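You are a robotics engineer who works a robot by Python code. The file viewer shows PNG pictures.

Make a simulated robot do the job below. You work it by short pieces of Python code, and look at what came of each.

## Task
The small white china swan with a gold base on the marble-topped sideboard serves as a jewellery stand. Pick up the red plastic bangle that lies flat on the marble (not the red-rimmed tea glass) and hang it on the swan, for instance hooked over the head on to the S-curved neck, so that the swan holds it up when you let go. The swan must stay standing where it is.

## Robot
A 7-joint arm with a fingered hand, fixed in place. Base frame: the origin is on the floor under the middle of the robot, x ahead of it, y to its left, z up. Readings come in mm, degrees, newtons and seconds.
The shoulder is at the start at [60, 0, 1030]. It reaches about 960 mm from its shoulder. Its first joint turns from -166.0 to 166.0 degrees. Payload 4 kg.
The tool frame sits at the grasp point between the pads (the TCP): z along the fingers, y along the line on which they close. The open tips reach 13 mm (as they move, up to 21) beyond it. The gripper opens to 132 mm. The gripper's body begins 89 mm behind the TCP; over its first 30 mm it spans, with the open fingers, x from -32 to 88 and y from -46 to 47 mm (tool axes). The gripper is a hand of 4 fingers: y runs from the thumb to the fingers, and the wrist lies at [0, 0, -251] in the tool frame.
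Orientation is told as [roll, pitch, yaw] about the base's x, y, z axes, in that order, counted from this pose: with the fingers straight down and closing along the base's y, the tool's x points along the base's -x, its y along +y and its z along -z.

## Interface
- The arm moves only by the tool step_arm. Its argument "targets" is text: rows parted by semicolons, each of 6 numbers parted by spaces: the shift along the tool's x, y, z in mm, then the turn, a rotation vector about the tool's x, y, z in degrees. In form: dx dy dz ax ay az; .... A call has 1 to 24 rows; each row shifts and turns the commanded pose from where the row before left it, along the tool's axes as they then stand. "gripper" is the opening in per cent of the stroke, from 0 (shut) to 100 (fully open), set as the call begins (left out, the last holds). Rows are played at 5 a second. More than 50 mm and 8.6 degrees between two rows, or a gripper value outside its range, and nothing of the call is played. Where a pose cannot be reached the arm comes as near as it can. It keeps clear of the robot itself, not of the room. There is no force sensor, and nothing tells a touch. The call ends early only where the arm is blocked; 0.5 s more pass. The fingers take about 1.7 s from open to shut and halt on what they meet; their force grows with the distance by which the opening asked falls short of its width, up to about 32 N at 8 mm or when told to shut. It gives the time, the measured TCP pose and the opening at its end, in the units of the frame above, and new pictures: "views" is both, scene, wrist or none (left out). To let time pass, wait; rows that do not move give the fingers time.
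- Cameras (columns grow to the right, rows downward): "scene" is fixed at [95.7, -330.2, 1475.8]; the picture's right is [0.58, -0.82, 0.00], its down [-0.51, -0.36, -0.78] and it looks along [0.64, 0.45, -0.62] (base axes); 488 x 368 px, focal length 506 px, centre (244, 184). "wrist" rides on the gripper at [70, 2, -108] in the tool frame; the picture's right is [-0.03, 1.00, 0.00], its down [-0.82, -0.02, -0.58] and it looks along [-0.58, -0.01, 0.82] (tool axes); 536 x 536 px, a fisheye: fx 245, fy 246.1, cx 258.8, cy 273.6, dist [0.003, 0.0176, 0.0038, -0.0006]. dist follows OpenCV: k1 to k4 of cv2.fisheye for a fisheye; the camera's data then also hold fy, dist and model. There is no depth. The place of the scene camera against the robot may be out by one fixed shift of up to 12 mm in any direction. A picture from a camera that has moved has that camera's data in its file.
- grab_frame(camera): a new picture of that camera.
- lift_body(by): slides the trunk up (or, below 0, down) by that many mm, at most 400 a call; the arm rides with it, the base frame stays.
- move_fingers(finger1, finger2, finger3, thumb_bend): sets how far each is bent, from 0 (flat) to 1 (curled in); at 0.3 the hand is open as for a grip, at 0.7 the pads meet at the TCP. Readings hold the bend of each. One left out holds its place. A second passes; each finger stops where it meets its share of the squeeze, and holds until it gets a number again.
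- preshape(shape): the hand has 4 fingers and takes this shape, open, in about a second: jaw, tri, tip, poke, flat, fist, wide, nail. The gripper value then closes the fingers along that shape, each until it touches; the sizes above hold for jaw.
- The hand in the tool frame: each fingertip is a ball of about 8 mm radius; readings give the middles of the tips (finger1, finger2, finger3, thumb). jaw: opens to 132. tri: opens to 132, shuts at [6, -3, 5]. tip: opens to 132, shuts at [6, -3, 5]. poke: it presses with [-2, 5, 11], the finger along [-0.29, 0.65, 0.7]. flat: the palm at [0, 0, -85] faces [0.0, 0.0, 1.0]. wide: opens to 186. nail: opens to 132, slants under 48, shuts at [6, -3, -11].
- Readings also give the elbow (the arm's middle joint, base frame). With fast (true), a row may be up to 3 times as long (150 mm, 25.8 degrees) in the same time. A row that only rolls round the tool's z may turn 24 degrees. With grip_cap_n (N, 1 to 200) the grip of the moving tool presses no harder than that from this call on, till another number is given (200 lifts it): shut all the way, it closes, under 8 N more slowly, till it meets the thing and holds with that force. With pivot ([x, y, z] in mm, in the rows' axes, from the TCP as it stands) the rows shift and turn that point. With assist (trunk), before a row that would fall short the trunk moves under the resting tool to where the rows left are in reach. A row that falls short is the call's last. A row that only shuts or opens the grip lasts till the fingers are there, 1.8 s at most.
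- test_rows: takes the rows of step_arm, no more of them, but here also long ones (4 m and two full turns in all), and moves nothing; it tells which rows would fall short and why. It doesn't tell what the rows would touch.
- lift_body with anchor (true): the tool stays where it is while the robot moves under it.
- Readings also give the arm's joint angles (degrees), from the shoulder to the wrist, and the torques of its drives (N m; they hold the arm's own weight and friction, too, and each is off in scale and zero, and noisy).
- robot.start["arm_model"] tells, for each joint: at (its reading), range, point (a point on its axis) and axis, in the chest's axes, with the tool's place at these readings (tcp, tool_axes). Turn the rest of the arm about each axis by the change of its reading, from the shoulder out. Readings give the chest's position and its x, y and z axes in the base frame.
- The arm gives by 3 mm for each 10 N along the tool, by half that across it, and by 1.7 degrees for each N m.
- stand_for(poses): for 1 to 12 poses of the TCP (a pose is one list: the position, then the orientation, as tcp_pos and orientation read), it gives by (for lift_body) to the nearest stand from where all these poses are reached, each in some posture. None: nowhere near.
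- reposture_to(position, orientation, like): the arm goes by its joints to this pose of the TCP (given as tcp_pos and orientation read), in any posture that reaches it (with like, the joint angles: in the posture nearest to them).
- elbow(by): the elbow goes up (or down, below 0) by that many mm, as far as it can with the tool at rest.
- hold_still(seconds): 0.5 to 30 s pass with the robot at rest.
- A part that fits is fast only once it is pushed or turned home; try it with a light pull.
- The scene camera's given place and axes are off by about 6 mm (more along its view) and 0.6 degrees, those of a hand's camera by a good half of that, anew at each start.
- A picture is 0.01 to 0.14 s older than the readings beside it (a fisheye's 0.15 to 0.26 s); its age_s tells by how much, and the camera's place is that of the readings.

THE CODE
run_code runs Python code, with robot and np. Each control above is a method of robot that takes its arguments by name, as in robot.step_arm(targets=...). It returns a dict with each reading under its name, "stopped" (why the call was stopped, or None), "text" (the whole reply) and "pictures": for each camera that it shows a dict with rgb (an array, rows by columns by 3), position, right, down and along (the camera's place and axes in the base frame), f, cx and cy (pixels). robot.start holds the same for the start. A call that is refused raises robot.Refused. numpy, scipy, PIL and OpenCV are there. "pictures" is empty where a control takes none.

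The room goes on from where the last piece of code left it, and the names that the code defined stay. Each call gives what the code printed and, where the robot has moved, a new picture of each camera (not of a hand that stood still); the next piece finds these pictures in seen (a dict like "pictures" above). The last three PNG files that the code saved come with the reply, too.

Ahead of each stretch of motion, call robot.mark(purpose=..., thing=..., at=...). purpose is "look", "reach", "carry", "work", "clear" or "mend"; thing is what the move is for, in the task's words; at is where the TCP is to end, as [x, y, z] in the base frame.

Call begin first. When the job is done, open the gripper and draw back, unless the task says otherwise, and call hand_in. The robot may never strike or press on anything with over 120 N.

Request:
begin()

```text
The code runs in /workdir/runs/start0.
t: 0.0
tcp_pos: [497.2, 215.5, 1089.0]
orientation: [-0.1, 0.0, 0.0]
grip_width: 131.8
shape: jaw
bend: [0.3, 0.3, 0.3, 0.3]
fingertips: [[18.2, 74.0, 5.1], [-17.8, 73.4, 4.9], [-18.0, -73.9, 3.9], [18.2, -74.7, 5.2]]
joint angles: [-23.9, 19.1, 3.2, 82.5, -1.1, 78.4, -62.9]
joint torques: [-1.38, -14.6, -1.74, -6.08, 0.15, 0.15, 0.0]
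elbow: [200.7, 65.4, 1365.4]
trunk travel left (down, up): [-475.0, 115.0]
chest position: [0.4, -0.3, 1035.3]
chest axes: [[1.0, -0.0002, -0.0002], [0.0002, 1.0, -0.0001], [0.0002, 0.0001, 1.0]]
at 0 s; pictures: scene, wrist
```

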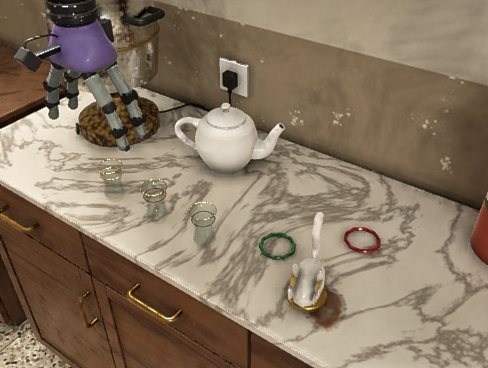

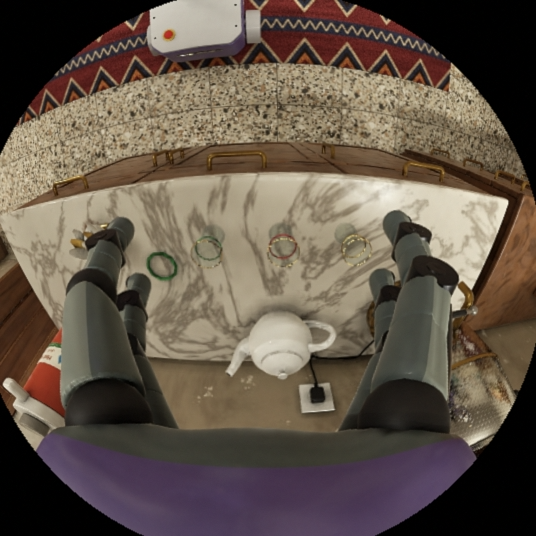

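```python
from PIL import Image
import cv2, json
print(robot.start.keys())
for k,v in robot.start.items():
    if k not in('pictures','text'): print(k, v)
for c,p in robot.start['pictures'].items():
    print(c,{k:v for k,v in p.items() if k!='rgb'})
S0=robot.start['pictures']['scene']; W0=robot.start['pictures']['wrist']
def crop(p,box,s,name):
    im=Image.fromarray(p['rgb'] if isinstance(p,dict) else p).crop(box)
    im=im.resize((im.width*s,im.height*s),Image.BICUBIC); im.save(name); return im
crop(S0,(240,190,400,340),6,'a.png')
crop(W0,(20,170,280,400),4,'b.png')
crop(S0,(0,0,488,368),2,'c.png')
```

```text
dict_keys(['stopped', 'text', 't', 'tcp_pos', 'orientation', 'grip_width', 'shape', 'bend', 'fingertips', 'joint angles', 'joint torques', 'elbow', 'trunk travel left (down, up)', 'chest position', 'chest axes', 'pictures', 'arm_model'])
stopped None
t 0.0
tcp_pos [497.2, 215.5, 1089.0]
orientation [-0.1, 0.0, 0.0]
grip_width 131.8
shape jaw
bend [0.3, 0.3, 0.3, 0.3]
fingertips [[18.2, 74.0, 5.1], [-17.8, 73.4, 4.9], [-18.0, -73.9, 3.9], [18.2, -74.7, 5.2]]
joint angles [-23.9, 19.1, 3.2, 82.5, -1.1, 78.4, -62.9]
joint torques [-1.38, -14.6, -1.74, -6.08, 0.15, 0.15, 0.0]
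elbow [200.7, 65.4, 1365.4]
trunk travel left (down, up) [-475.0, 115.0]
chest position [0.4, -0.3, 1035.3]
chest axes [[1.0, -0.0002, -0.0002], [0.0002, 1.0, -0.0001], [0.0002, 0.0001, 1.0]]
arm_model {'at': [-23.89, 19.15, 3.16, 82.5, -1.06, 78.38, -62.9], 'range': [[-164.0, 164.0], [-84.0, 118.0], [-147.0, 147.0], [2.0, 147.0], [-164.0, 164.0], [-115.0, 115.0], [-172.0, 172.0]], 'point': [[59.9, -0.1, -171.0], [59.8, -0.1, -5.4], [93.1, 14.6, 99.4], [202.1, 65.2, 331.5], [301.4, 115.2, 347.0], [497.3, 215.4, 301.8], [497.3, 215.4, 231.8]], 'axis': [[0.0002, 0.0001, -1.0], [-0.405, 0.9143, 0.0], [0.2997, 0.1327, 0.9447], [-0.4519, 0.8919, 0.0181], [0.8721, 0.446, -0.2012], [-0.4553, 0.8903, 0.0], [0.0001, 0.0001, -1.0]], 'slides': [False, False, False, False, False, False, False], 'tcp': [497.3, 215.4, 50.4], 'tool_axes': [[-1.0, 0.0003, -0.0001], [0.0003, 1.0, 0.0001], [0.0001, 0.0001, -1.0]]}
scene {'position': array([  95.7, -330.2, 1475.8]), 'right': array([ 0.5762, -0.8173,  0.    ]), 'down': array([-0.5091, -0.3589, -0.7823]), 'along': array([ 0.6394,  0.4508, -0.6229]), 'f': 505.5, 'cx': 244.0, 'cy': 184.0, 'age_s': 0.047}
wrist {'position': array([ 427.6,  217.8, 1199.6]), 'right': array([2.640e-02, 9.997e-01, 2.000e-04]), 'down': array([ 0.8164, -0.0216,  0.577 ]), 'along': array([ 0.5768, -0.0151, -0.8167]), 'f': 245.0, 'cx': 258.8, 'cy': 273.6, 'fy': 246.1, 'dist': array([ 0.003 ,  0.0176,  0.0038, -0.0006]), 'model': 'fisheye', 'age_s': 0.21}
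at 0 s; pictures: a.png, b.png, c.png
```

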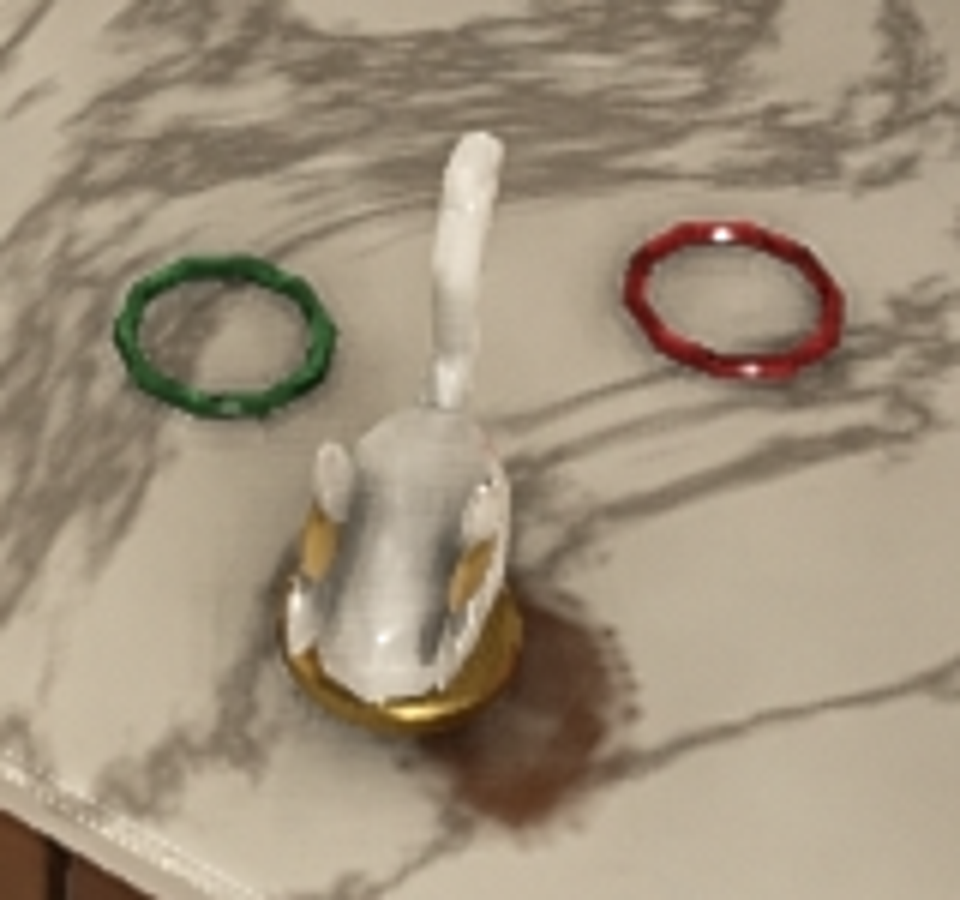

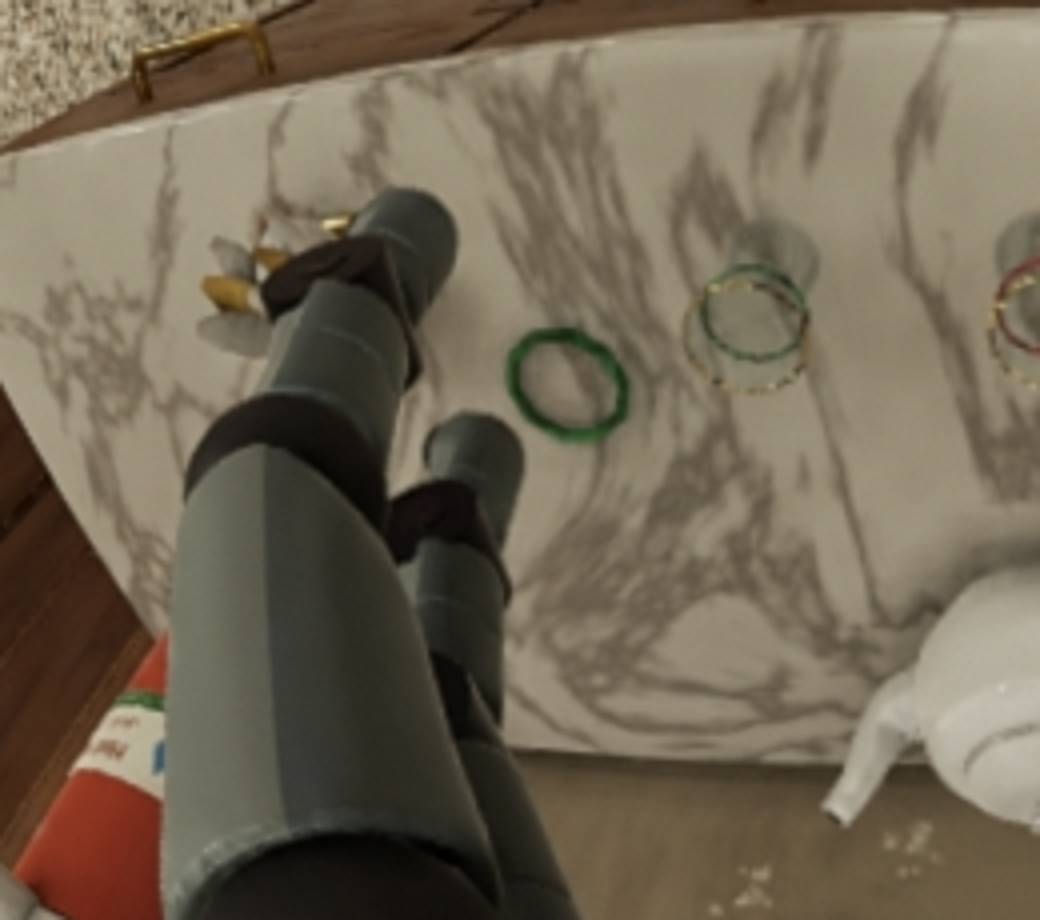

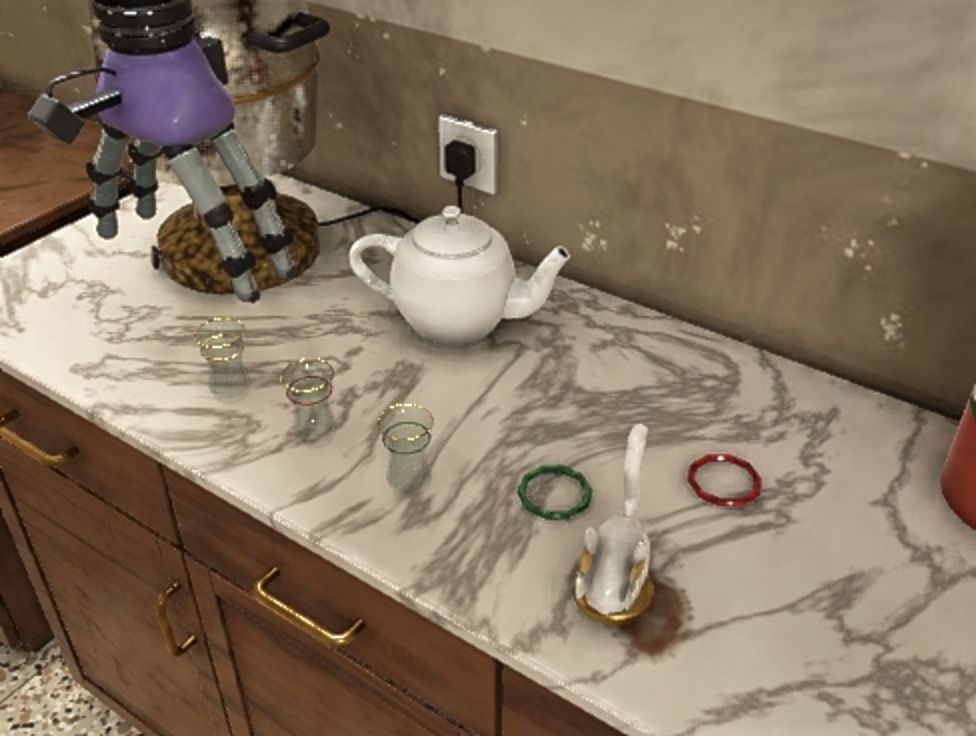

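```python
from scipy.spatial.transform import Rotation as Rot
from scipy.optimize import least_squares
def ray(p,u,v):
    if p.get('model')=='fisheye':
        x=(u-p['cx'])/p['f']; y=(v-p['cy'])/p['fy']
        td=np.hypot(x,y); k=p['dist']; t=td
        for i in range(20):
            t=t-(t*(1+k[0]*t**2+k[1]*t**4+k[2]*t**6+k[3]*t**8)-td)/(1+3*k[0]*t**2+5*k[1]*t**4+7*k[2]*t**6+9*k[3]*t**8)
        d=np.array([np.sin(t)*x/td,np.sin(t)*y/td,np.cos(t)])
    else:
        d=np.array([(u-p['cx'])/p['f'],(v-p['cy'])/p['f'],1.0])
    w=d[0]*np.array(p['right'])+d[1]*np.array(p['down'])+d[2]*np.array(p['along'])
    return np.array(p['position'],float),w/np.linalg.norm(w)
def proj(p,P):
    P=np.atleast_2d(P)-np.array(p['position'])
    x=P@p['right'];y=P@p['down'];z=P@p['along']
    if p.get('model')=='fisheye':
        r=np.hypot(x,y);t=np.arctan2(r,z);k=p['dist']
        td=t*(1+k[0]*t**2+k[1]*t**4+k[2]*t**6+k[3]*t**8)
        return np.c_[p['cx']+p['f']*td*x/r,p['cy']+p['fy']*td*y/r]
    return np.c_[p['cx']+p['f']*x/z,p['cy']+p['f']*y/z]
def onz(p,u,v,z):
    o,d=ray(p,u,v); return o+d*(z-o[2])/d[2]
def tri(obs):
    A=np.zeros((3,3));b=np.zeros(3);rs=[]
    for p,u,v in obs:
        o,d=ray(p,u,v);M=np.eye(3)-np.outer(d,d);A+=M;b+=M@o;rs.append((o,M))
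    X=np.linalg.solve(A,b)
    return X.round(1),[round(float(np.linalg.norm(M@(X-o))),1) for o,M in rs]
def cp(box,s,x,y): return box[0]+(x+0.5)/s-0.5, box[1]+(y+0.5)/s-0.5
bs=(240,190);bw=(20,170)
print('green',tri([(S0,*cp(bs,6,225,336)),(W0,*cp(bw,4,568,384))]))
print('green rim',tri([(S0,203.3,218.3),(W0,*cp(bw,4,754,312))]))
print('spout',tri([(S0,281.5,126),(W0,*cp(bw,4,836,815))]))
print('lid',tri([(S0,225.5,105.5),(W0,282,375)]))
print('red rim',tri([(S0,154.5,195),(W0,283.5,245.5)]))
g=tri([(S0,*cp(bs,6,225,336)),(W0,*cp(bw,4,568,384))])[0]
z=g[2]
for n,(x,y) in dict(red=(734,299),redL=(622,290),redR=(845,310),base=(400,640),baseL=(278,630),baseR=(522,640),gl=(113,330),gr=(338,340)).items():
    print(n,onz(S0,*cp(bs,6,x,y),z).round(1))
for uv in [(0,182),(160,275),(320,366),(200,105),(300,150),(480,208),(472,245)]:
    print(uv,onz(S0,*uv,z-3).round(1))
```

```text
green (array([686.9,   7.6, 790.4]), [3.2, 3.2])
green rim (array([619.3, 128.9, 845.9]), [2.6, 2.6])
spout (array([900.2, 137.4, 903.2]), [5.4, 5.4])
lid (array([854. , 251.9, 936.9]), [5.2, 5.2])
red rim (array([622.7, 254.8, 839.2]), [2.8, 2.8])
red [ 790.1 -116.6  790.4]
redL [773.2 -85.6 790.4]
redR [ 805.9 -147.6  790.4]
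base [609.6 -97.5 790.4]
baseL [592.7 -67.3 790.4]
baseR [ 629.6 -125.8  790.4]
gl [664.6  37.5 790.4]
gr [701.7 -22.7 790.4]
(0, 182) [499.2 610.2 787.4]
(160, 275) [503.1 140.3 787.4]
(320, 366) [ 508.7 -179.   787.4]
(200, 105) [1015.3  464.6  787.4]
(300, 150) [985.9 133.8 787.4]
(480, 208) [1017.9 -275.8  787.4]
(472, 245) [ 899.8 -292.9  787.4]
at 0 s; pictures: none, as the robot has not moved
```

```python
R0=np.diag([-1.,1,-1])
def Rof(rpy): return Rot.from_euler('xyz',rpy,degrees=True).as_matrix()@R0
cmdP=np.array(robot.start['tcp_pos'],float); cmdR=Rof([0,0,0])
def rows_for(poses,P=None,R=None):
    P=cmdP.copy() if P is None else P; R=cmdR.copy() if R is None else R
    rows=[]
    for p,r in poses:
        d=R.T@(np.array(p)-P); a=Rot.from_matrix(R.T@r).as_rotvec(degrees=True)
        rows.append(' '.join('%.3f'%x for x in [*d,*a])); P=np.array(p,float);R=r
    return '; '.join(rows),P,R
def path(way,rpy,n,ease=True):
    # smooth curve from the commanded pose through way points
    from scipy.interpolate import CubicSpline
    pts=np.array([cmdP]+[np.array(w,float) for w in way])
    s=np.r_[0,np.cumsum(np.linalg.norm(np.diff(pts,axis=0),axis=1))]; s=s/s[-1]
    f=CubicSpline(s,pts,bc_type='natural')
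    rv=Rot.from_matrix(Rof(rpy)@cmdR.T).as_rotvec()
    out=[]
    for i in range(1,n+1):
        t=i/n
        if ease: t=0.35*t+0.65*(0.5-0.5*np.cos(np.pi*t))
        out.append((f(t),Rot.from_rotvec(rv*t).as_matrix()@cmdR))
    return out
log=[]
def play(poses,**kw):
    global cmdP,cmdR
    txt,P,R=rows_for(poses)
    r=robot.step_arm(targets=txt,**kw)
    cmdP,cmdR=P,R; log.append(r)
    print({k:r[k] for k in r if k not in('pictures','text','chest axes')}); print('cmd',cmdP.round(1))
    return r
print(robot.stand_for(poses=[[790,-117,808,0,0,20],[660,-80,960,0,0,20],[650,-80,860,0,0,20],[680,70,960,0,0,12]])['text'])
ps=path([(680,70,960)],(0,0,12),9)
print(robot.test_rows(targets=rows_for(ps+[((790,-117,900),Rof([0,0,20])),((790,-117,806),Rof([0,0,20]))])[0])['text'])
```

```text
by: None
would fall short: row 10, 11 (row 10: the arm is stretched; short by 86.0 mm and 3.0 degrees; no clear posture reaches the last pose from here; it does with the tool turned by [10.0, -28.0, 0.0] degrees about the base axes; with assist the robot looks for a place from which the rows are in reach)
fingertips at the last pose, as now bent (base frame): [[748.0, -54.0, 802.0], [782.0, -42.0, 802.0], [832.0, -181.0, 802.0], [798.0, -193.0, 802.0]]
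at 0 s; pictures: scene, wrist
```

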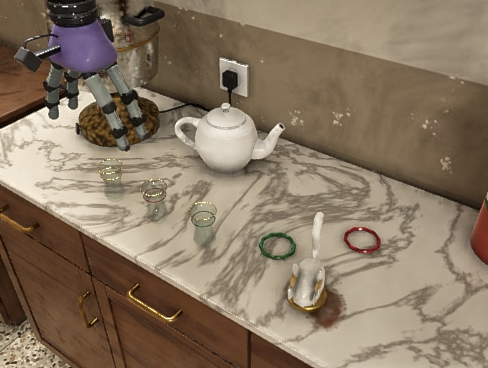

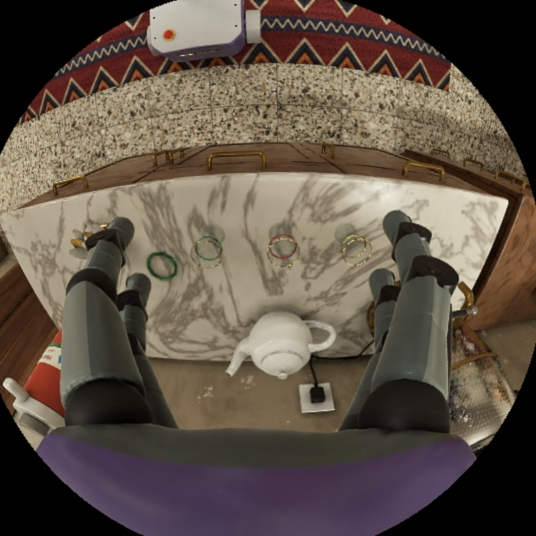

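```python
for yaw in (-9,20):
  for pitch in (-10,-14,-18,-22,-26,-30,-36):
    Rr=Rof([0,pitch,yaw])
    ps=[((680,70,960),Rof([0,pitch*.6,yaw*.6])),((775,-100,880),Rr),((790,-117,835),Rr),((790,-117,806),Rr)]
    print(yaw,pitch,Rr[:,2].round(2),robot.test_rows(targets=rows_for(ps)[0])['text'][:330].replace('\n',' | '))
```

```text
-9 -10 [ 0.17 -0.03 -0.98] every row is in reach | fingertips at the last pose, as now bent (base frame): [[785.0, -41.0, 799.0], [820.0, -47.0, 805.0], [797.0, -193.0, 805.0], [762.0, -188.0, 799.0]]
-9 -14 [ 0.24 -0.04 -0.97] every row is in reach | fingertips at the last pose, as now bent (base frame): [[786.0, -41.0, 798.0], [820.0, -47.0, 807.0], [797.0, -193.0, 807.0], [762.0, -188.0, 798.0]]
-9 -18 [ 0.31 -0.05 -0.95] every row is in reach | fingertips at the last pose, as now bent (base frame): [[786.0, -42.0, 797.0], [820.0, -47.0, 808.0], [797.0, -193.0, 808.0], [763.0, -188.0, 797.0]]
-9 -22 [ 0.37 -0.06 -0.93] every row is in reach | fingertips at the last pose, as now bent (base frame): [[787.0, -42.0, 796.0], [820.0, -47.0, 809.0], [797.0, -193.0, 809.0], [764.0, -188.0, 796.0]]
-9 -26 [ 0.43 -0.07 -0.9 ] every row is in reach | fingertips at the last pose, as now bent (base frame): [[788.0, -42.0, 795.0], [820.0, -47.0, 810.0], [797.0, -193.0, 810.0], [765.0, -188.0, 795.0]]
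-9 -30 [ 0.49 -0.08 -0.87] every row is in reach | fingertips at the last pose, as now bent (base frame): [[789.0, -42.0, 794.0], [820.0, -47.0, 812.0], [796.0, -193.0, 812.0], [766.0, -188.0, 794.0]]
-9 -36 [ 0.58 -0.09 -0.81] every row is in reach | fingertips at the last pose, as now bent (base frame): [[790.0, -42.0, 792.0], [819.0, -47.0, 813.0], [796.0, -193.0, 814.0], [767.0, -188.0, 792.0]]
20 -10 [ 0.16  0.06 -0.98] every row is in reach | fingertips at the last pose, as now bent (base frame): [[749.0, -53.0, 799.0], [782.0, -41.0, 805.0], [833.0, -180.0, 805.0], [800.0, -192.0, 799.0]]
20 -14 [ 0.23  0.08 -0.97] every row is in reach | fingertips at the last pose, as now bent (base frame): [[750.0, -53.0, 798.0], [782.0, -41.0, 806.0], [833.0, -180.0, 806.0], [800.0, -192.0, 798.0]]
20 -18 [ 0.29  0.11 -0.95] every row is in reach | fingertips at the last pose, as now bent (base frame): [[750.0, -53.0, 797.0], [782.0, -41.0, 808.0], [833.0, -180.0, 808.0], [801.0, -192.0, 797.0]]
20 -22 [ 0.35  0.13 -0.93] every row is in reach | fingertips at the last pose, as now bent (base frame): [[751.0, -53.0, 796.0], [782.0, -41.0, 809.0], [833.0, -180.0, 809.0], [801.0, -192.0, 796.0]]
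20 -26 [ 0.41  0.15 -0.9 ] every row is in reach | fingertips at the last pose, as now bent (base frame): [[752.0, -52.0, 795.0], [782.0, -41.0, 810.0], [833.0, -180.0, 810.0], [802.0, -191.0, 795.0]]
20 -30 [ 0.47  0.17 -0.87] every row is in reach | fingertips at the last pose, as now bent (base frame): [[752.0, -52.0, 794.0], [782.0, -41.0, 812.0], [832.0, -180.0, 812.0], [803.0, -191.0, 794.0]]
20 -36 [ 0.55  0.2  -0.81] every row is in reach | fingertips at the last pose, as now bent (base frame): [[754.0, -52.0, 792.0], [781.0, -42.0, 813.0], [832.0, -181.0, 813.0], [805.0, -191.0, 792.0]]
at 0 s; pictures: scene, wrist
```

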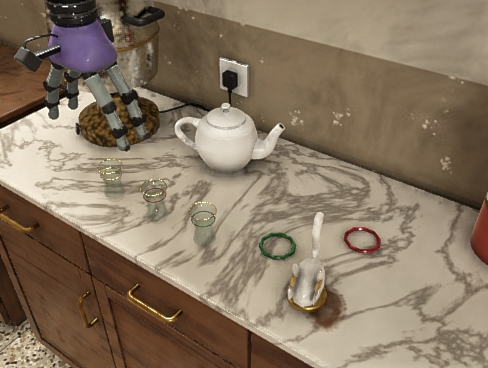

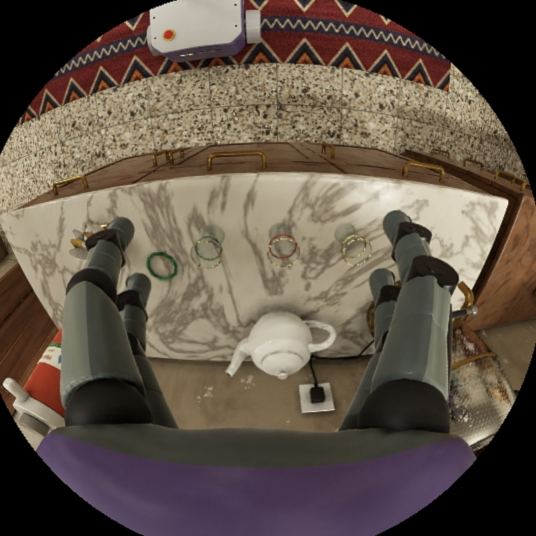

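```python
robot.mark(purpose="reach",thing="red plastic bangle",at=[790,-117,808])
r=play(path([(690,70,945)],(0,-6,14),9),gripper=75,views='both')
W1=r['pictures']['wrist'];S1=r['pictures']['scene']
crop(W1,(0,0,536,536),2,'a.png')
```

```text
{'stopped': None, 't': 3.0, 'tcp_pos': [690.6, 70.7, 946.6], 'orientation': [0.2, -6.1, 13.8], 'grip_width': 98.5, 'shape': 'jaw', 'bend': [0.4, 0.4, 0.4, 0.4], 'fingertips': [[17.8, 57.6, 4.8], [-18.0, 58.3, 5.1], [-16.9, -58.1, 5.2], [18.0, -57.9, 5.4]], 'joint angles': [-3.9, 44.4, 3.8, 65.7, -1.9, 64.2, -96.6], 'joint torques': [-1.52, -21.39, -1.65, -6.11, 0.14, -0.04, 0.04], 'elbow': [344.6, 21.6, 1267.2], "joints allow a turn about the tool's z of": [300.0, -90.0], 'trunk travel left (down, up)': [-475.0, 115.0], 'chest position': [0.4, -0.3, 1035.3]}
cmd [690.  70. 945.]
at 3 s; pictures: scene, wrist, a.png
```

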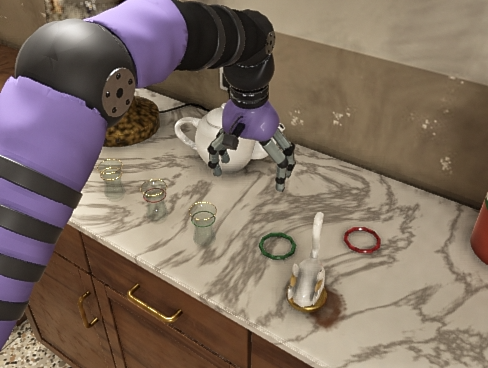

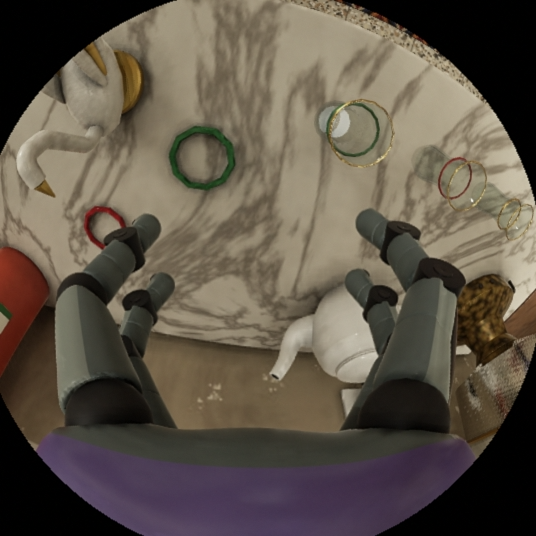

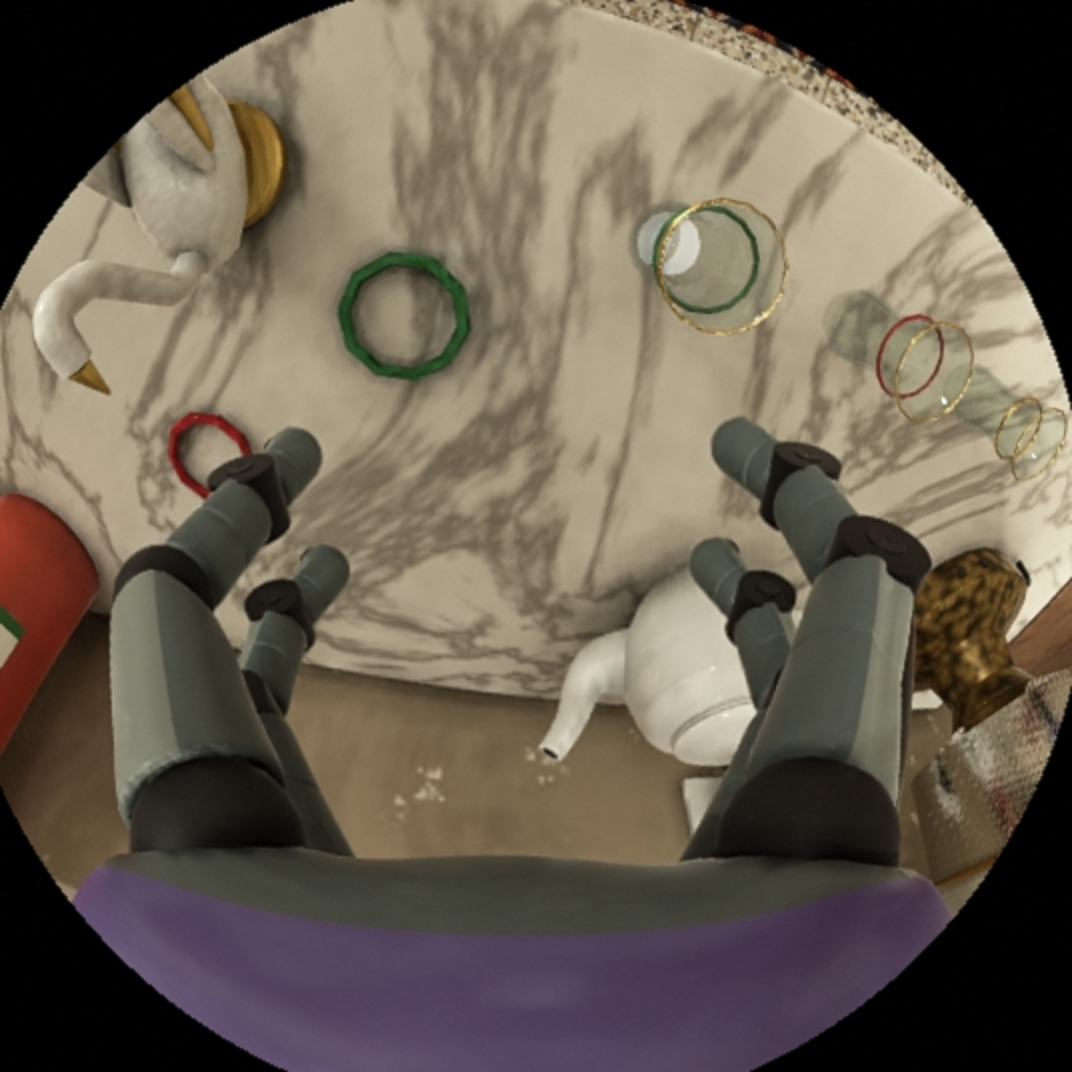

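```python
crop(W1,(0,20,170,260),5,'a.png')
crop(S0,(280,200,350,325),9,'b.png')
def ortho(p,z,xr=(520,1000),yr=(-260,240),res=0.5):
    xs=np.arange(xr[1],xr[0],-res); ys=np.arange(yr[1],yr[0],-res)
    X,Y=np.meshgrid(xs,ys,indexing='ij')
    uv=proj(p,np.c_[X.ravel(),Y.ravel(),np.full(X.size,z)]).astype(np.float32)
    return cv2.remap(p['rgb'],uv[:,0].reshape(X.shape),uv[:,1].reshape(X.shape),cv2.INTER_CUBIC)
o=[ortho(p,787,res=0.8) for p in (S0,W0,W1)]
Image.fromarray(np.hstack(o)).save('c.png')
print({k:v for k,v in W1.items() if k!='rgb'})
print('green W0-W1',tri([(W0,*cp(bw,4,568,384)),(W1,201.7,157.3)]))
print('green S0-W1',tri([(S0,*cp(bs,6,225,336)),(W1,201.7,157.3)]))
print('red S0-W1',tri([(S0,*cp(bs,6,734,299)),(W1,104.5,227.5)]))
```

```text
{'position': array([ 610.3,   53.5, 1045.8]), 'right': array([-0.2144,  0.9767,  0.0057]), 'down': array([0.7352, 0.1576, 0.6593]), 'along': array([ 0.6431,  0.1455, -0.7519]), 'f': 245.0, 'cx': 258.8, 'cy': 273.6, 'fy': 246.1, 'dist': array([ 0.003 ,  0.0176,  0.0038, -0.0006]), 'model': 'fisheye', 'age_s': 0.221}
green W0-W1 (array([680.2,  13.2, 805.5]), [1.0, 1.0])
green S0-W1 (array([685.1,   9.1, 787.1]), [0.4, 0.4])
red S0-W1 (array([ 789.9, -117.1,  791.8]), [0.8, 0.8])
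at 3 s; pictures: a.png, b.png, c.png
```

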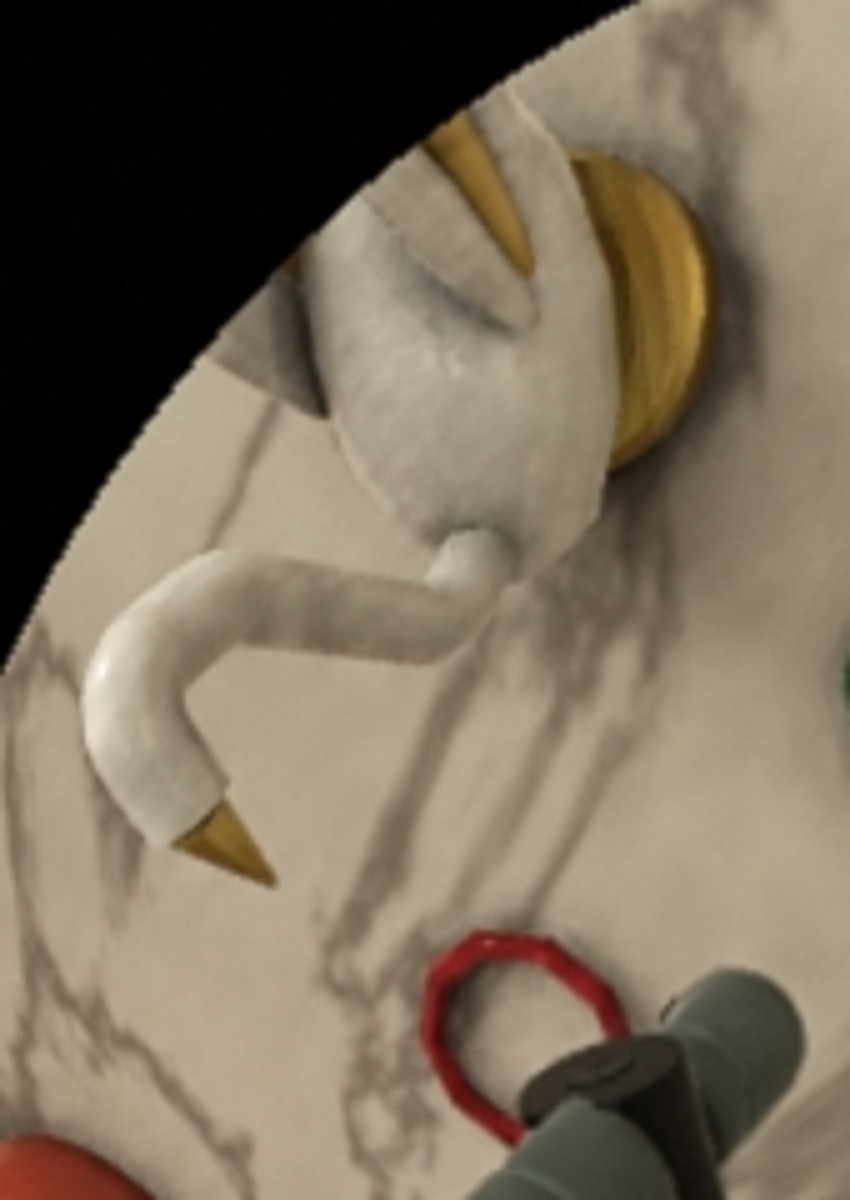

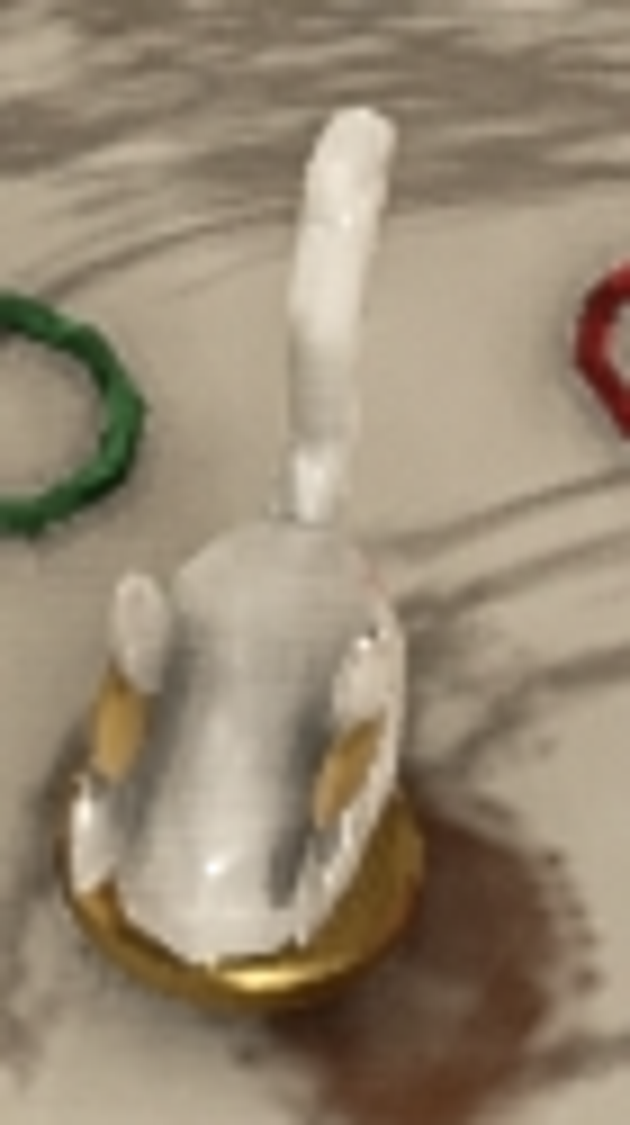

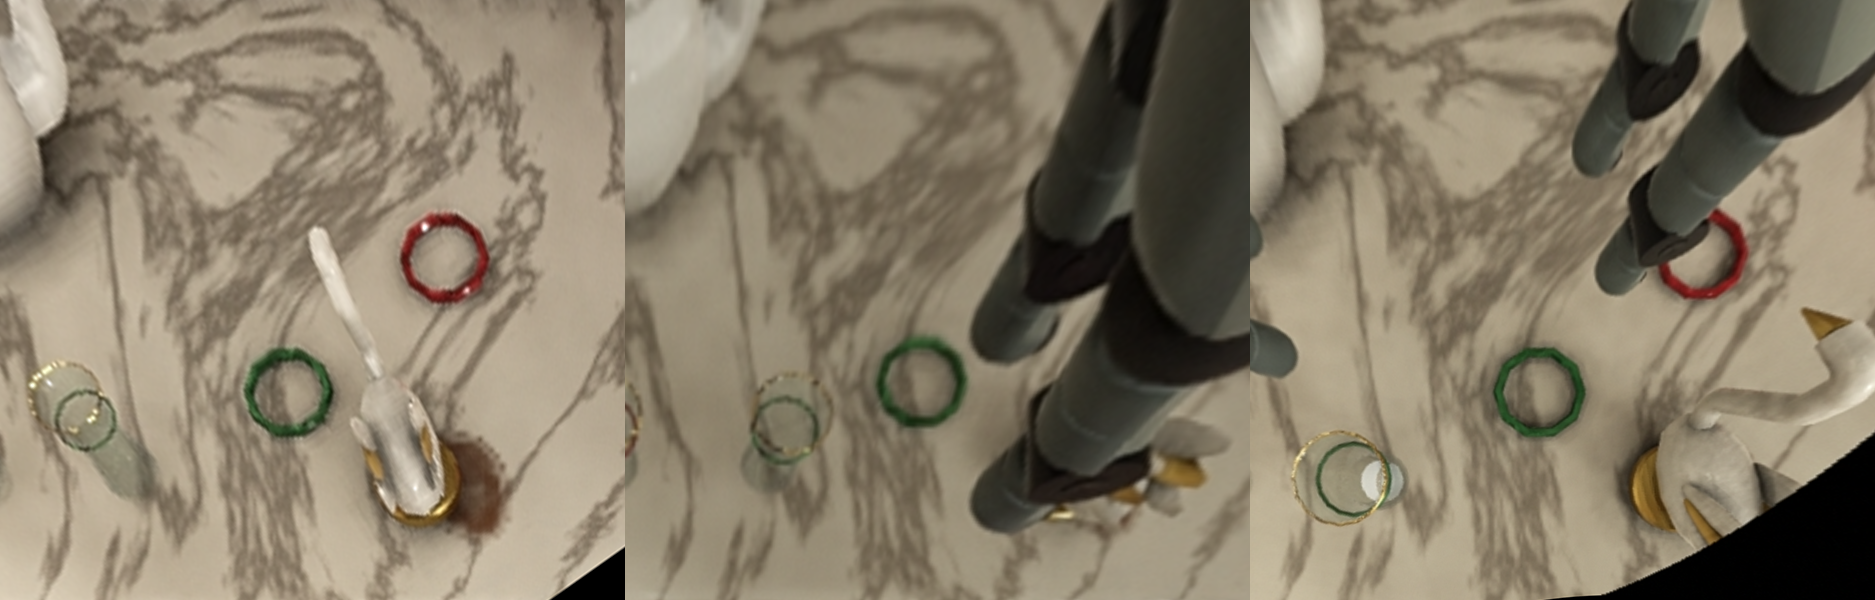

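```python
XR=(520,990);YR=(-330,420);RES=1.0
def o2w(i,j,z): return np.array([XR[1]-i*RES,YR[1]-j*RES,z])
def gray(p,z):
    im=ortho(p,z,XR,YR,RES).astype(np.float32); g=im.mean(2)
    sat=(im.max(2)-im.min(2))/(im.max(2)+1)
    bad=(g<75)|(sat>0.36)|(im[...,0]<im[...,1])
    return cv2.GaussianBlur(g,(0,0),1.0)-cv2.GaussianBlur(g,(0,0),8),bad
def match(pa,pb,z,h=18,s=16,step=18,thr=0.8):
    a,ba=gray(pa,z);b,bb=gray(pb,z);out=[]
    for i in range(h+s,a.shape[0]-h-s,step):
        for j in range(h+s,a.shape[1]-h-s,step):
            if ba[i-h-4:i+h+5,j-h-4:j+h+5].any(): continue
            T=a[i-h:i+h+1,j-h:j+h+1]
            if T.std()<3: continue
            gx=np.diff(T,axis=0)[:,:-1];gy=np.diff(T,axis=1)[:-1]
            ev=np.linalg.eigvalsh([[np.sum(gx*gx),np.sum(gx*gy)],[np.sum(gx*gy),np.sum(gy*gy)]])
            if ev[0]<0.18*ev[1]: continue
            c=cv2.matchTemplate(b[i-h-s:i+h+s+1,j-h-s:j+h+s+1],T,cv2.TM_CCOEFF_NORMED)
            k,l=np.unravel_index(c.argmax(),c.shape)
            if c[k,l]<thr or k in(0,2*s) or l in(0,2*s): continue
            dk=0.5*(c[k-1,l]-c[k+1,l])/(c[k-1,l]-2*c[k,l]+c[k+1,l]); dl=0.5*(c[k,l-1]-c[k,l+1])/(c[k,l-1]-2*c[k,l]+c[k,l+1])
            i2=i+k-s+dk;j2=j+l-s+dl
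            if bb[int(i2)-h:int(i2)+h+1,int(j2)-h:int(j2)+h+1].any(): continue
            out.append((proj(pa,o2w(i,j,z))[0],proj(pb,o2w(i2,j2,z))[0]))
    return out
def adj(p,dp,dr):
    # dp, dr in camera axes
    C=np.c_[p['right'],p['down'],p['along']]; U,_,V=np.linalg.svd(C);C=U@V
    q=dict(p); q['position']=np.array(p['position'])+C@dp
    C2=C@Rot.from_rotvec(np.radians(dr)).as_matrix()
    q['right'],q['down'],q['along']=C2.T; return q
def rays(p,uv):
    uv=np.array(uv);x=(uv[:,0]-p['cx'])/p['f'];y=(uv[:,1]-p['cy'])/p.get('fy',p['f'])
    if p.get('model')=='fisheye':
        td=np.hypot(x,y);k=p['dist'];t=td.copy()
        for i in range(8): t=t-(t*(1+k[0]*t**2+k[1]*t**4+k[2]*t**6+k[3]*t**8)-td)/(1+3*k[0]*t**2+5*k[1]*t**4+7*k[2]*t**6+9*k[3]*t**8)
        d=np.c_[np.sin(t)*x/td,np.sin(t)*y/td,np.cos(t)]
    else: d=np.c_[x,y,np.ones_like(x)]
    return d@np.array([p['right'],p['down'],p['along']])
def onzs(p,uv,z):
    d=rays(p,uv);o=np.array(p['position']);return o+d*((z-o[2])/d[:,2])[:,None]
cams={'S':S0,'W0':W0,'W1':W1}
M={}
for a,b in (('W1','S'),('W1','W0'),('W0','S')):
    M[a,b]=match(cams[a],cams[b],792); print(a,b,len(M[a,b]))
def build(x):
    out={'S':adj(cams['S'],x[1:4],x[4:7])}
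    ws=[k for k in cams if k!='S']
    for i,k in enumerate(ws):
        e=x[13+6*i:19+6*i]; out[k]=adj(cams[k],x[7:10]+e[:3],x[10:13]+e[3:])
    return out
def solve(extra=None):
    nw=len(cams)-1
    def f(x):
        c=build(x);res=[]
        for (a,b),m in M.items():
            if not m: continue
            A=onzs(c[a],[u for u,v in m],x[0]);B=onzs(c[b],[v for u,v in m],x[0])
            d=((A-B)[:,:2]/1.0).ravel(); res.append(d/np.sqrt(1+np.abs(d)))
        res+= [x[1:4]/8,x[4:7]/0.5,x[7:10]/2.5,x[10:13]/0.3]
        for i in range(nw): res+=[x[13+6*i:16+6*i]/0.7,x[16+6*i:19+6*i]/0.12]
        if extra: res.append(extra(c,x))
        return np.concatenate(res)
    x0=np.zeros(13+6*nw);x0[0]=790
    s=least_squares(f,x0); cov=np.linalg.inv(s.jac.T@s.jac)
    print('z',s.x[0].round(1),'+-',np.sqrt(cov[0,0]).round(1),'rms',np.sqrt(np.mean(s.fun**2)).round(2))
    print('scene',s.x[1:7].round(2),'mount',s.x[7:13].round(2));print(s.x[13:].reshape(-1,6).round(2))
    return s.x,build(s.x)
x,C=solve()
# fingertips against the wrist picture
r1=log[0];Rt=Rof(r1['orientation']);tp=np.array(r1['tcp_pos'])+np.array(r1['fingertips'])@Rt.T
im=cv2.resize(W1['rgb'],None,fx=3,fy=3,interpolation=cv2.INTER_CUBIC)
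for cam,col in((W1,(255,0,0)),(C['W1'],(0,255,0))):
    for t in tp:
        d=t-cam['position'];d/=np.linalg.norm(d);e1=np.cross(d,[0,0,1]);e1/=np.linalg.norm(e1);e2=np.cross(d,e1)
        for a in np.linspace(0,6.28,30):
            u=(proj(cam,t+8*(np.cos(a)*e1+np.sin(a)*e2))[0]+.5)*3-.5; cv2.circle(im,(int(round(u[0])),int(round(u[1]))),1,col,-1)
Image.fromarray(im[580:1000,330:1230]).save('a.png')
```

```text
W1 S 111
W1 W0 80
W0 S 93
z 794.0 +- 2.9 rms 0.29
scene [-1.84  1.45 -0.98  0.46  0.2   0.15] mount [-1.39  0.18  0.8   0.18 -0.16 -0.15]
[[ 0.23 -0.95  0.53  0.05  0.01 -0.04]
 [-0.34  0.96 -0.46 -0.02 -0.03  0.02]]
at 3 s; pictures: a.png
```

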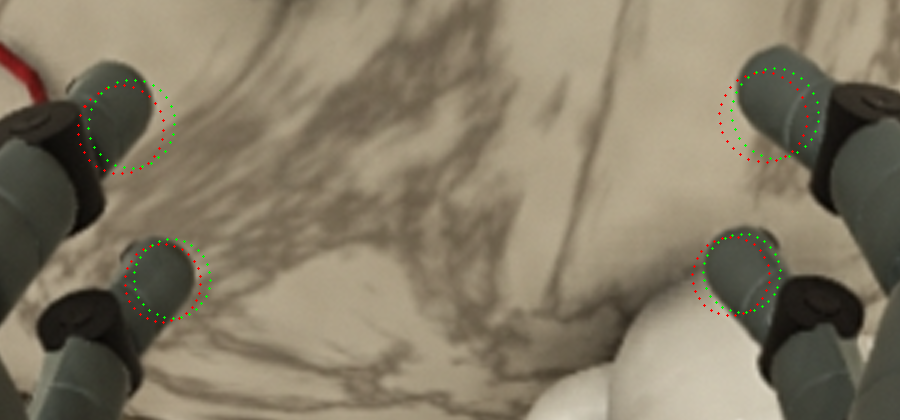

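```python
def tile(p,cs,h=22,s=10):
    ts=[]
    for (u,v) in cs:
        t=cv2.resize(p['rgb'][v-h:v+h,u-h:u+h],None,fx=s,fy=s,interpolation=cv2.INTER_CUBIC)
        t=np.clip(255*(t/255.)**0.7,0,255).astype(np.uint8); ts.append(t)
    return np.hstack(ts)
c1=[(146,228),(161,286),(370,224),(358,283)]; c0=[(121,231),(139,287),(397,225),(383,283)]
Image.fromarray(np.vstack([tile(W1,c1),tile(W0,c0)])).save('a.png')
crop(S1,(195,90,315,210),8,'b.png')
```

```text
at 3 s; pictures: a.png, b.png
```

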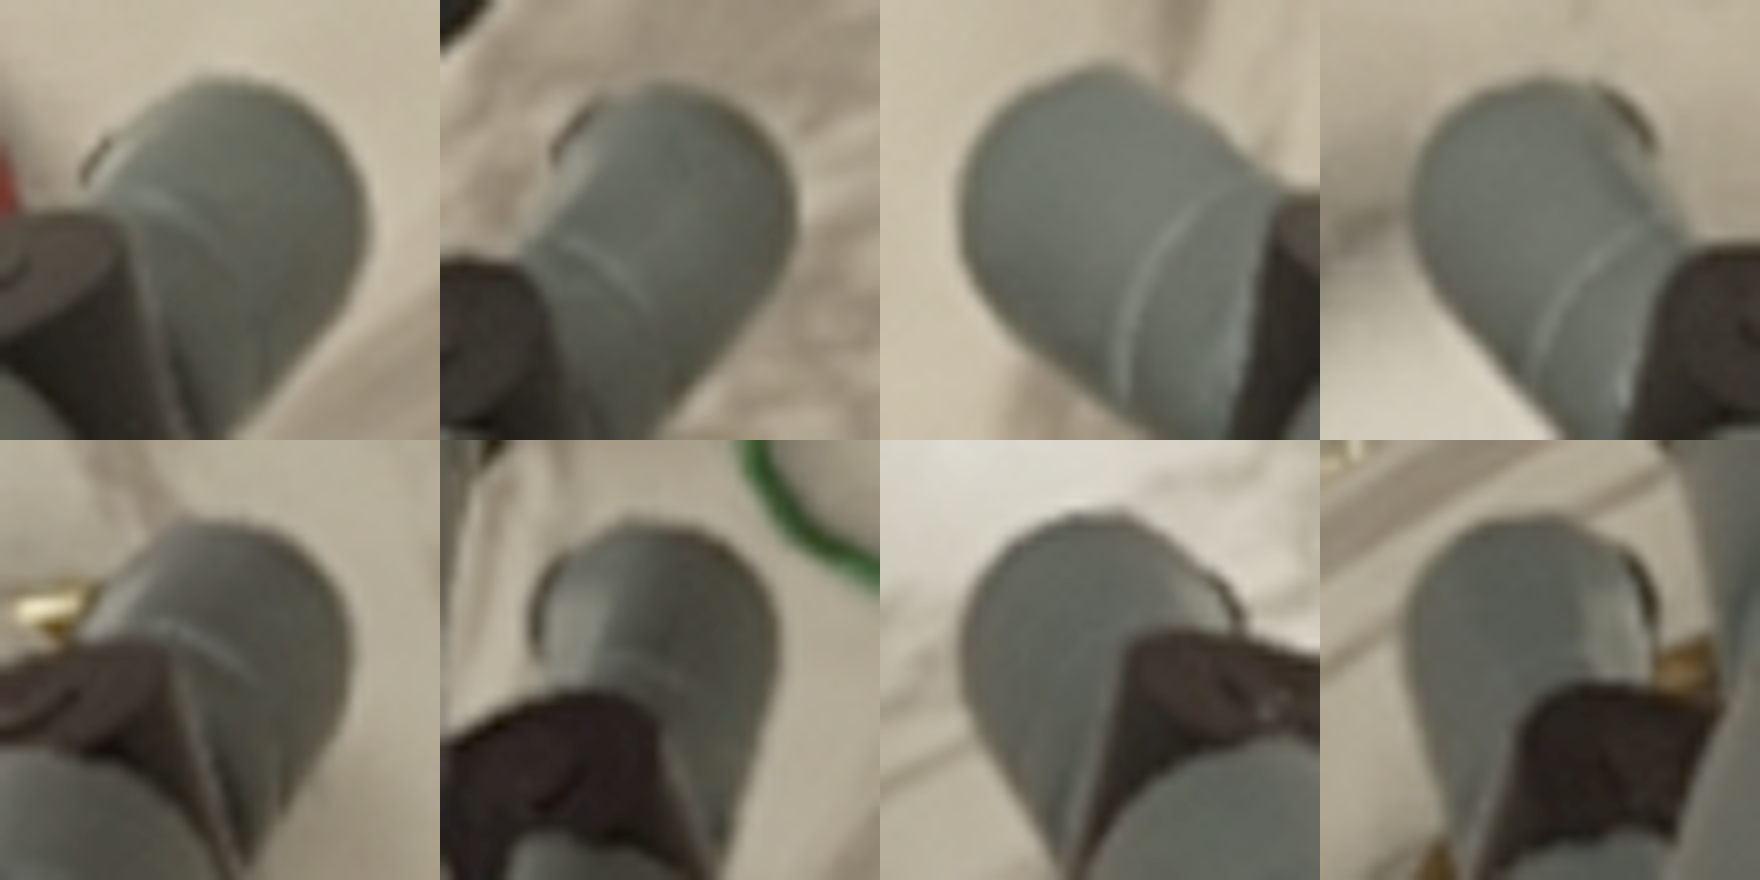

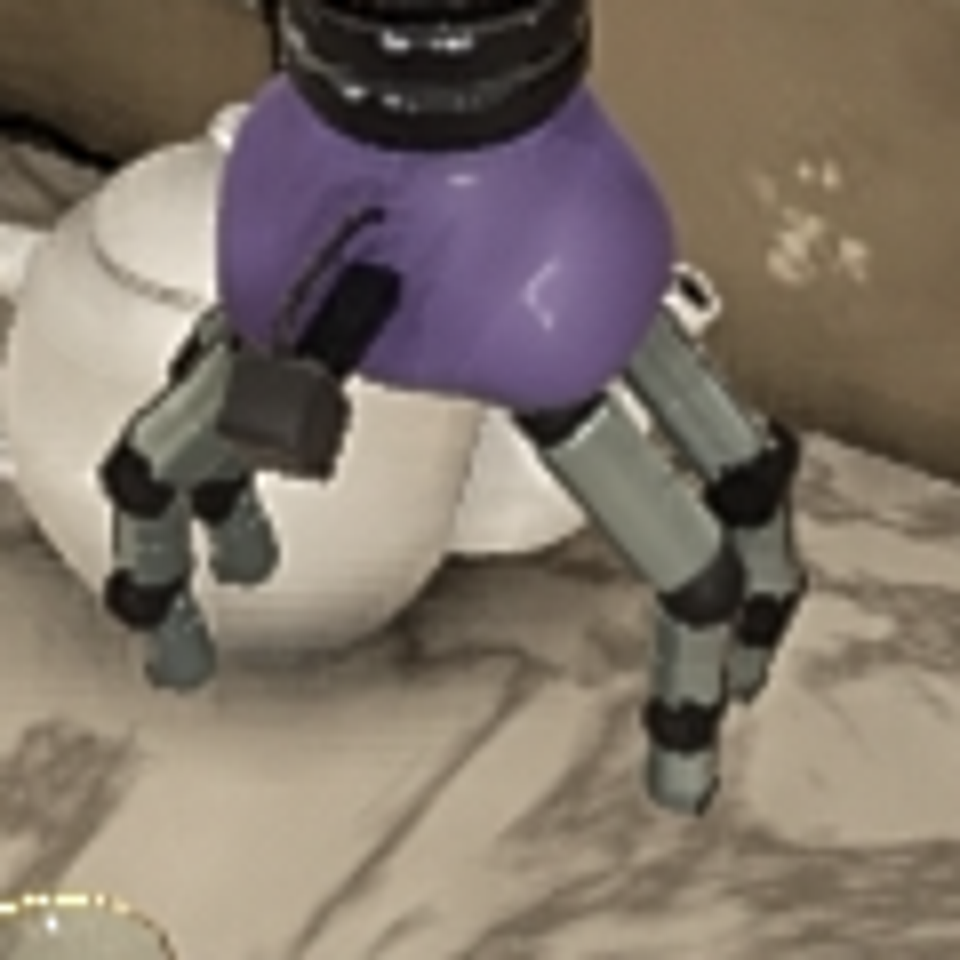

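```python
sc=np.array([cp((280,200),9,*q) for q in [(358,120),(345,190),(330,280),(323,380),(318,460),(312,515)]])
wp=np.array([cp((0,20),5,*q) for q in [(478,555),(440,620),(340,610),(235,595),(170,640),(135,700),(155,765),(200,820),(275,885)]])
pf=np.polyfit(sc[:,1],sc[:,0],1)
def neck(a,c,cam=None):
    cam=cam or C['W1']
    n=np.array([-np.sin(np.radians(a)),np.cos(np.radians(a)),0]);P0=np.array([650,c,0])
    d=rays(cam,wp);o=cam['position'];t=((P0-o)@n)/(d@n);return o+d*t[:,None]
def f(q):
    uv=proj(C['S'],neck(*q));return (uv[:,0]-np.polyval(pf,uv[:,1]))[:-1]
s=least_squares(f,[20,-80]);print(s.x,s.fun.round(2));N=neck(*s.x);print(N.round(1));print(proj(C['S'],N).round(1),sc.round(1))
for z in(794,798,802): print('base',onz(C['S'],*cp((280,200),9,243,868),z).round(1))
print('red',tri([(C['S'],*cp(bs,6,734,299)),(C['W1'],104.5,227.5)]))
print('green',tri([(C['S'],*cp(bs,6,225,336)),(C['W1'],201.7,157.3)]))
print('wing tip L',tri([(C['S'],*cp((280,200),9,140,580)),(C['W0'],*cp(bw,4,200,325))]))
Image.fromarray(np.hstack([ortho(C['S'],797.5,(740,830),(-160,-70),0.15),ortho(C['W1'],797.5,(740,830),(-160,-70),0.15),ortho(C['W1'],797.5,(635,725),(-35,55),0.15)])).save('a.png')
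```

```text
[ 24.4878482  -84.63051424] [-0.27 -0.21 -0.08  0.04  0.11  0.15  0.13  0.09]
[[652.3 -83.6 846.6]
 [659.8 -80.2 864. ]
 [652.5 -83.5 885.8]
 [645.2 -86.8 904.8]
 [647.3 -85.9 919.3]
 [652.1 -83.7 929. ]
 [659.9 -80.1 931. ]
 [668.2 -76.3 928.6]
 [680.1 -70.9 922.6]]
[[313.6 257.8]
 [314.8 247.2]
 [315.6 241.2]
 [316.3 236.2]
 [317.2 228.7]
 [318.  222. ]
 [318.5 217.6]
 [318.7 214.9]
 [318.9 212.5]] [[319.3 212.9]
 [317.9 220.7]
 [316.2 230.7]
 [315.4 241.8]
 [314.9 250.7]
 [314.2 256.8]]
base [613.8 -96.2 794. ]
base [610.7 -97.5 798. ]
base [607.7 -98.9 802. ]
red (array([ 788.7, -117. ,  798.6]), [0.9, 0.9])
green (array([683.7,   7.7, 797.3]), [0.9, 0.9])
wing tip L (array([568.9, -93.8, 915.8]), [4.0, 4.0])
at 3 s; pictures: a.png
```

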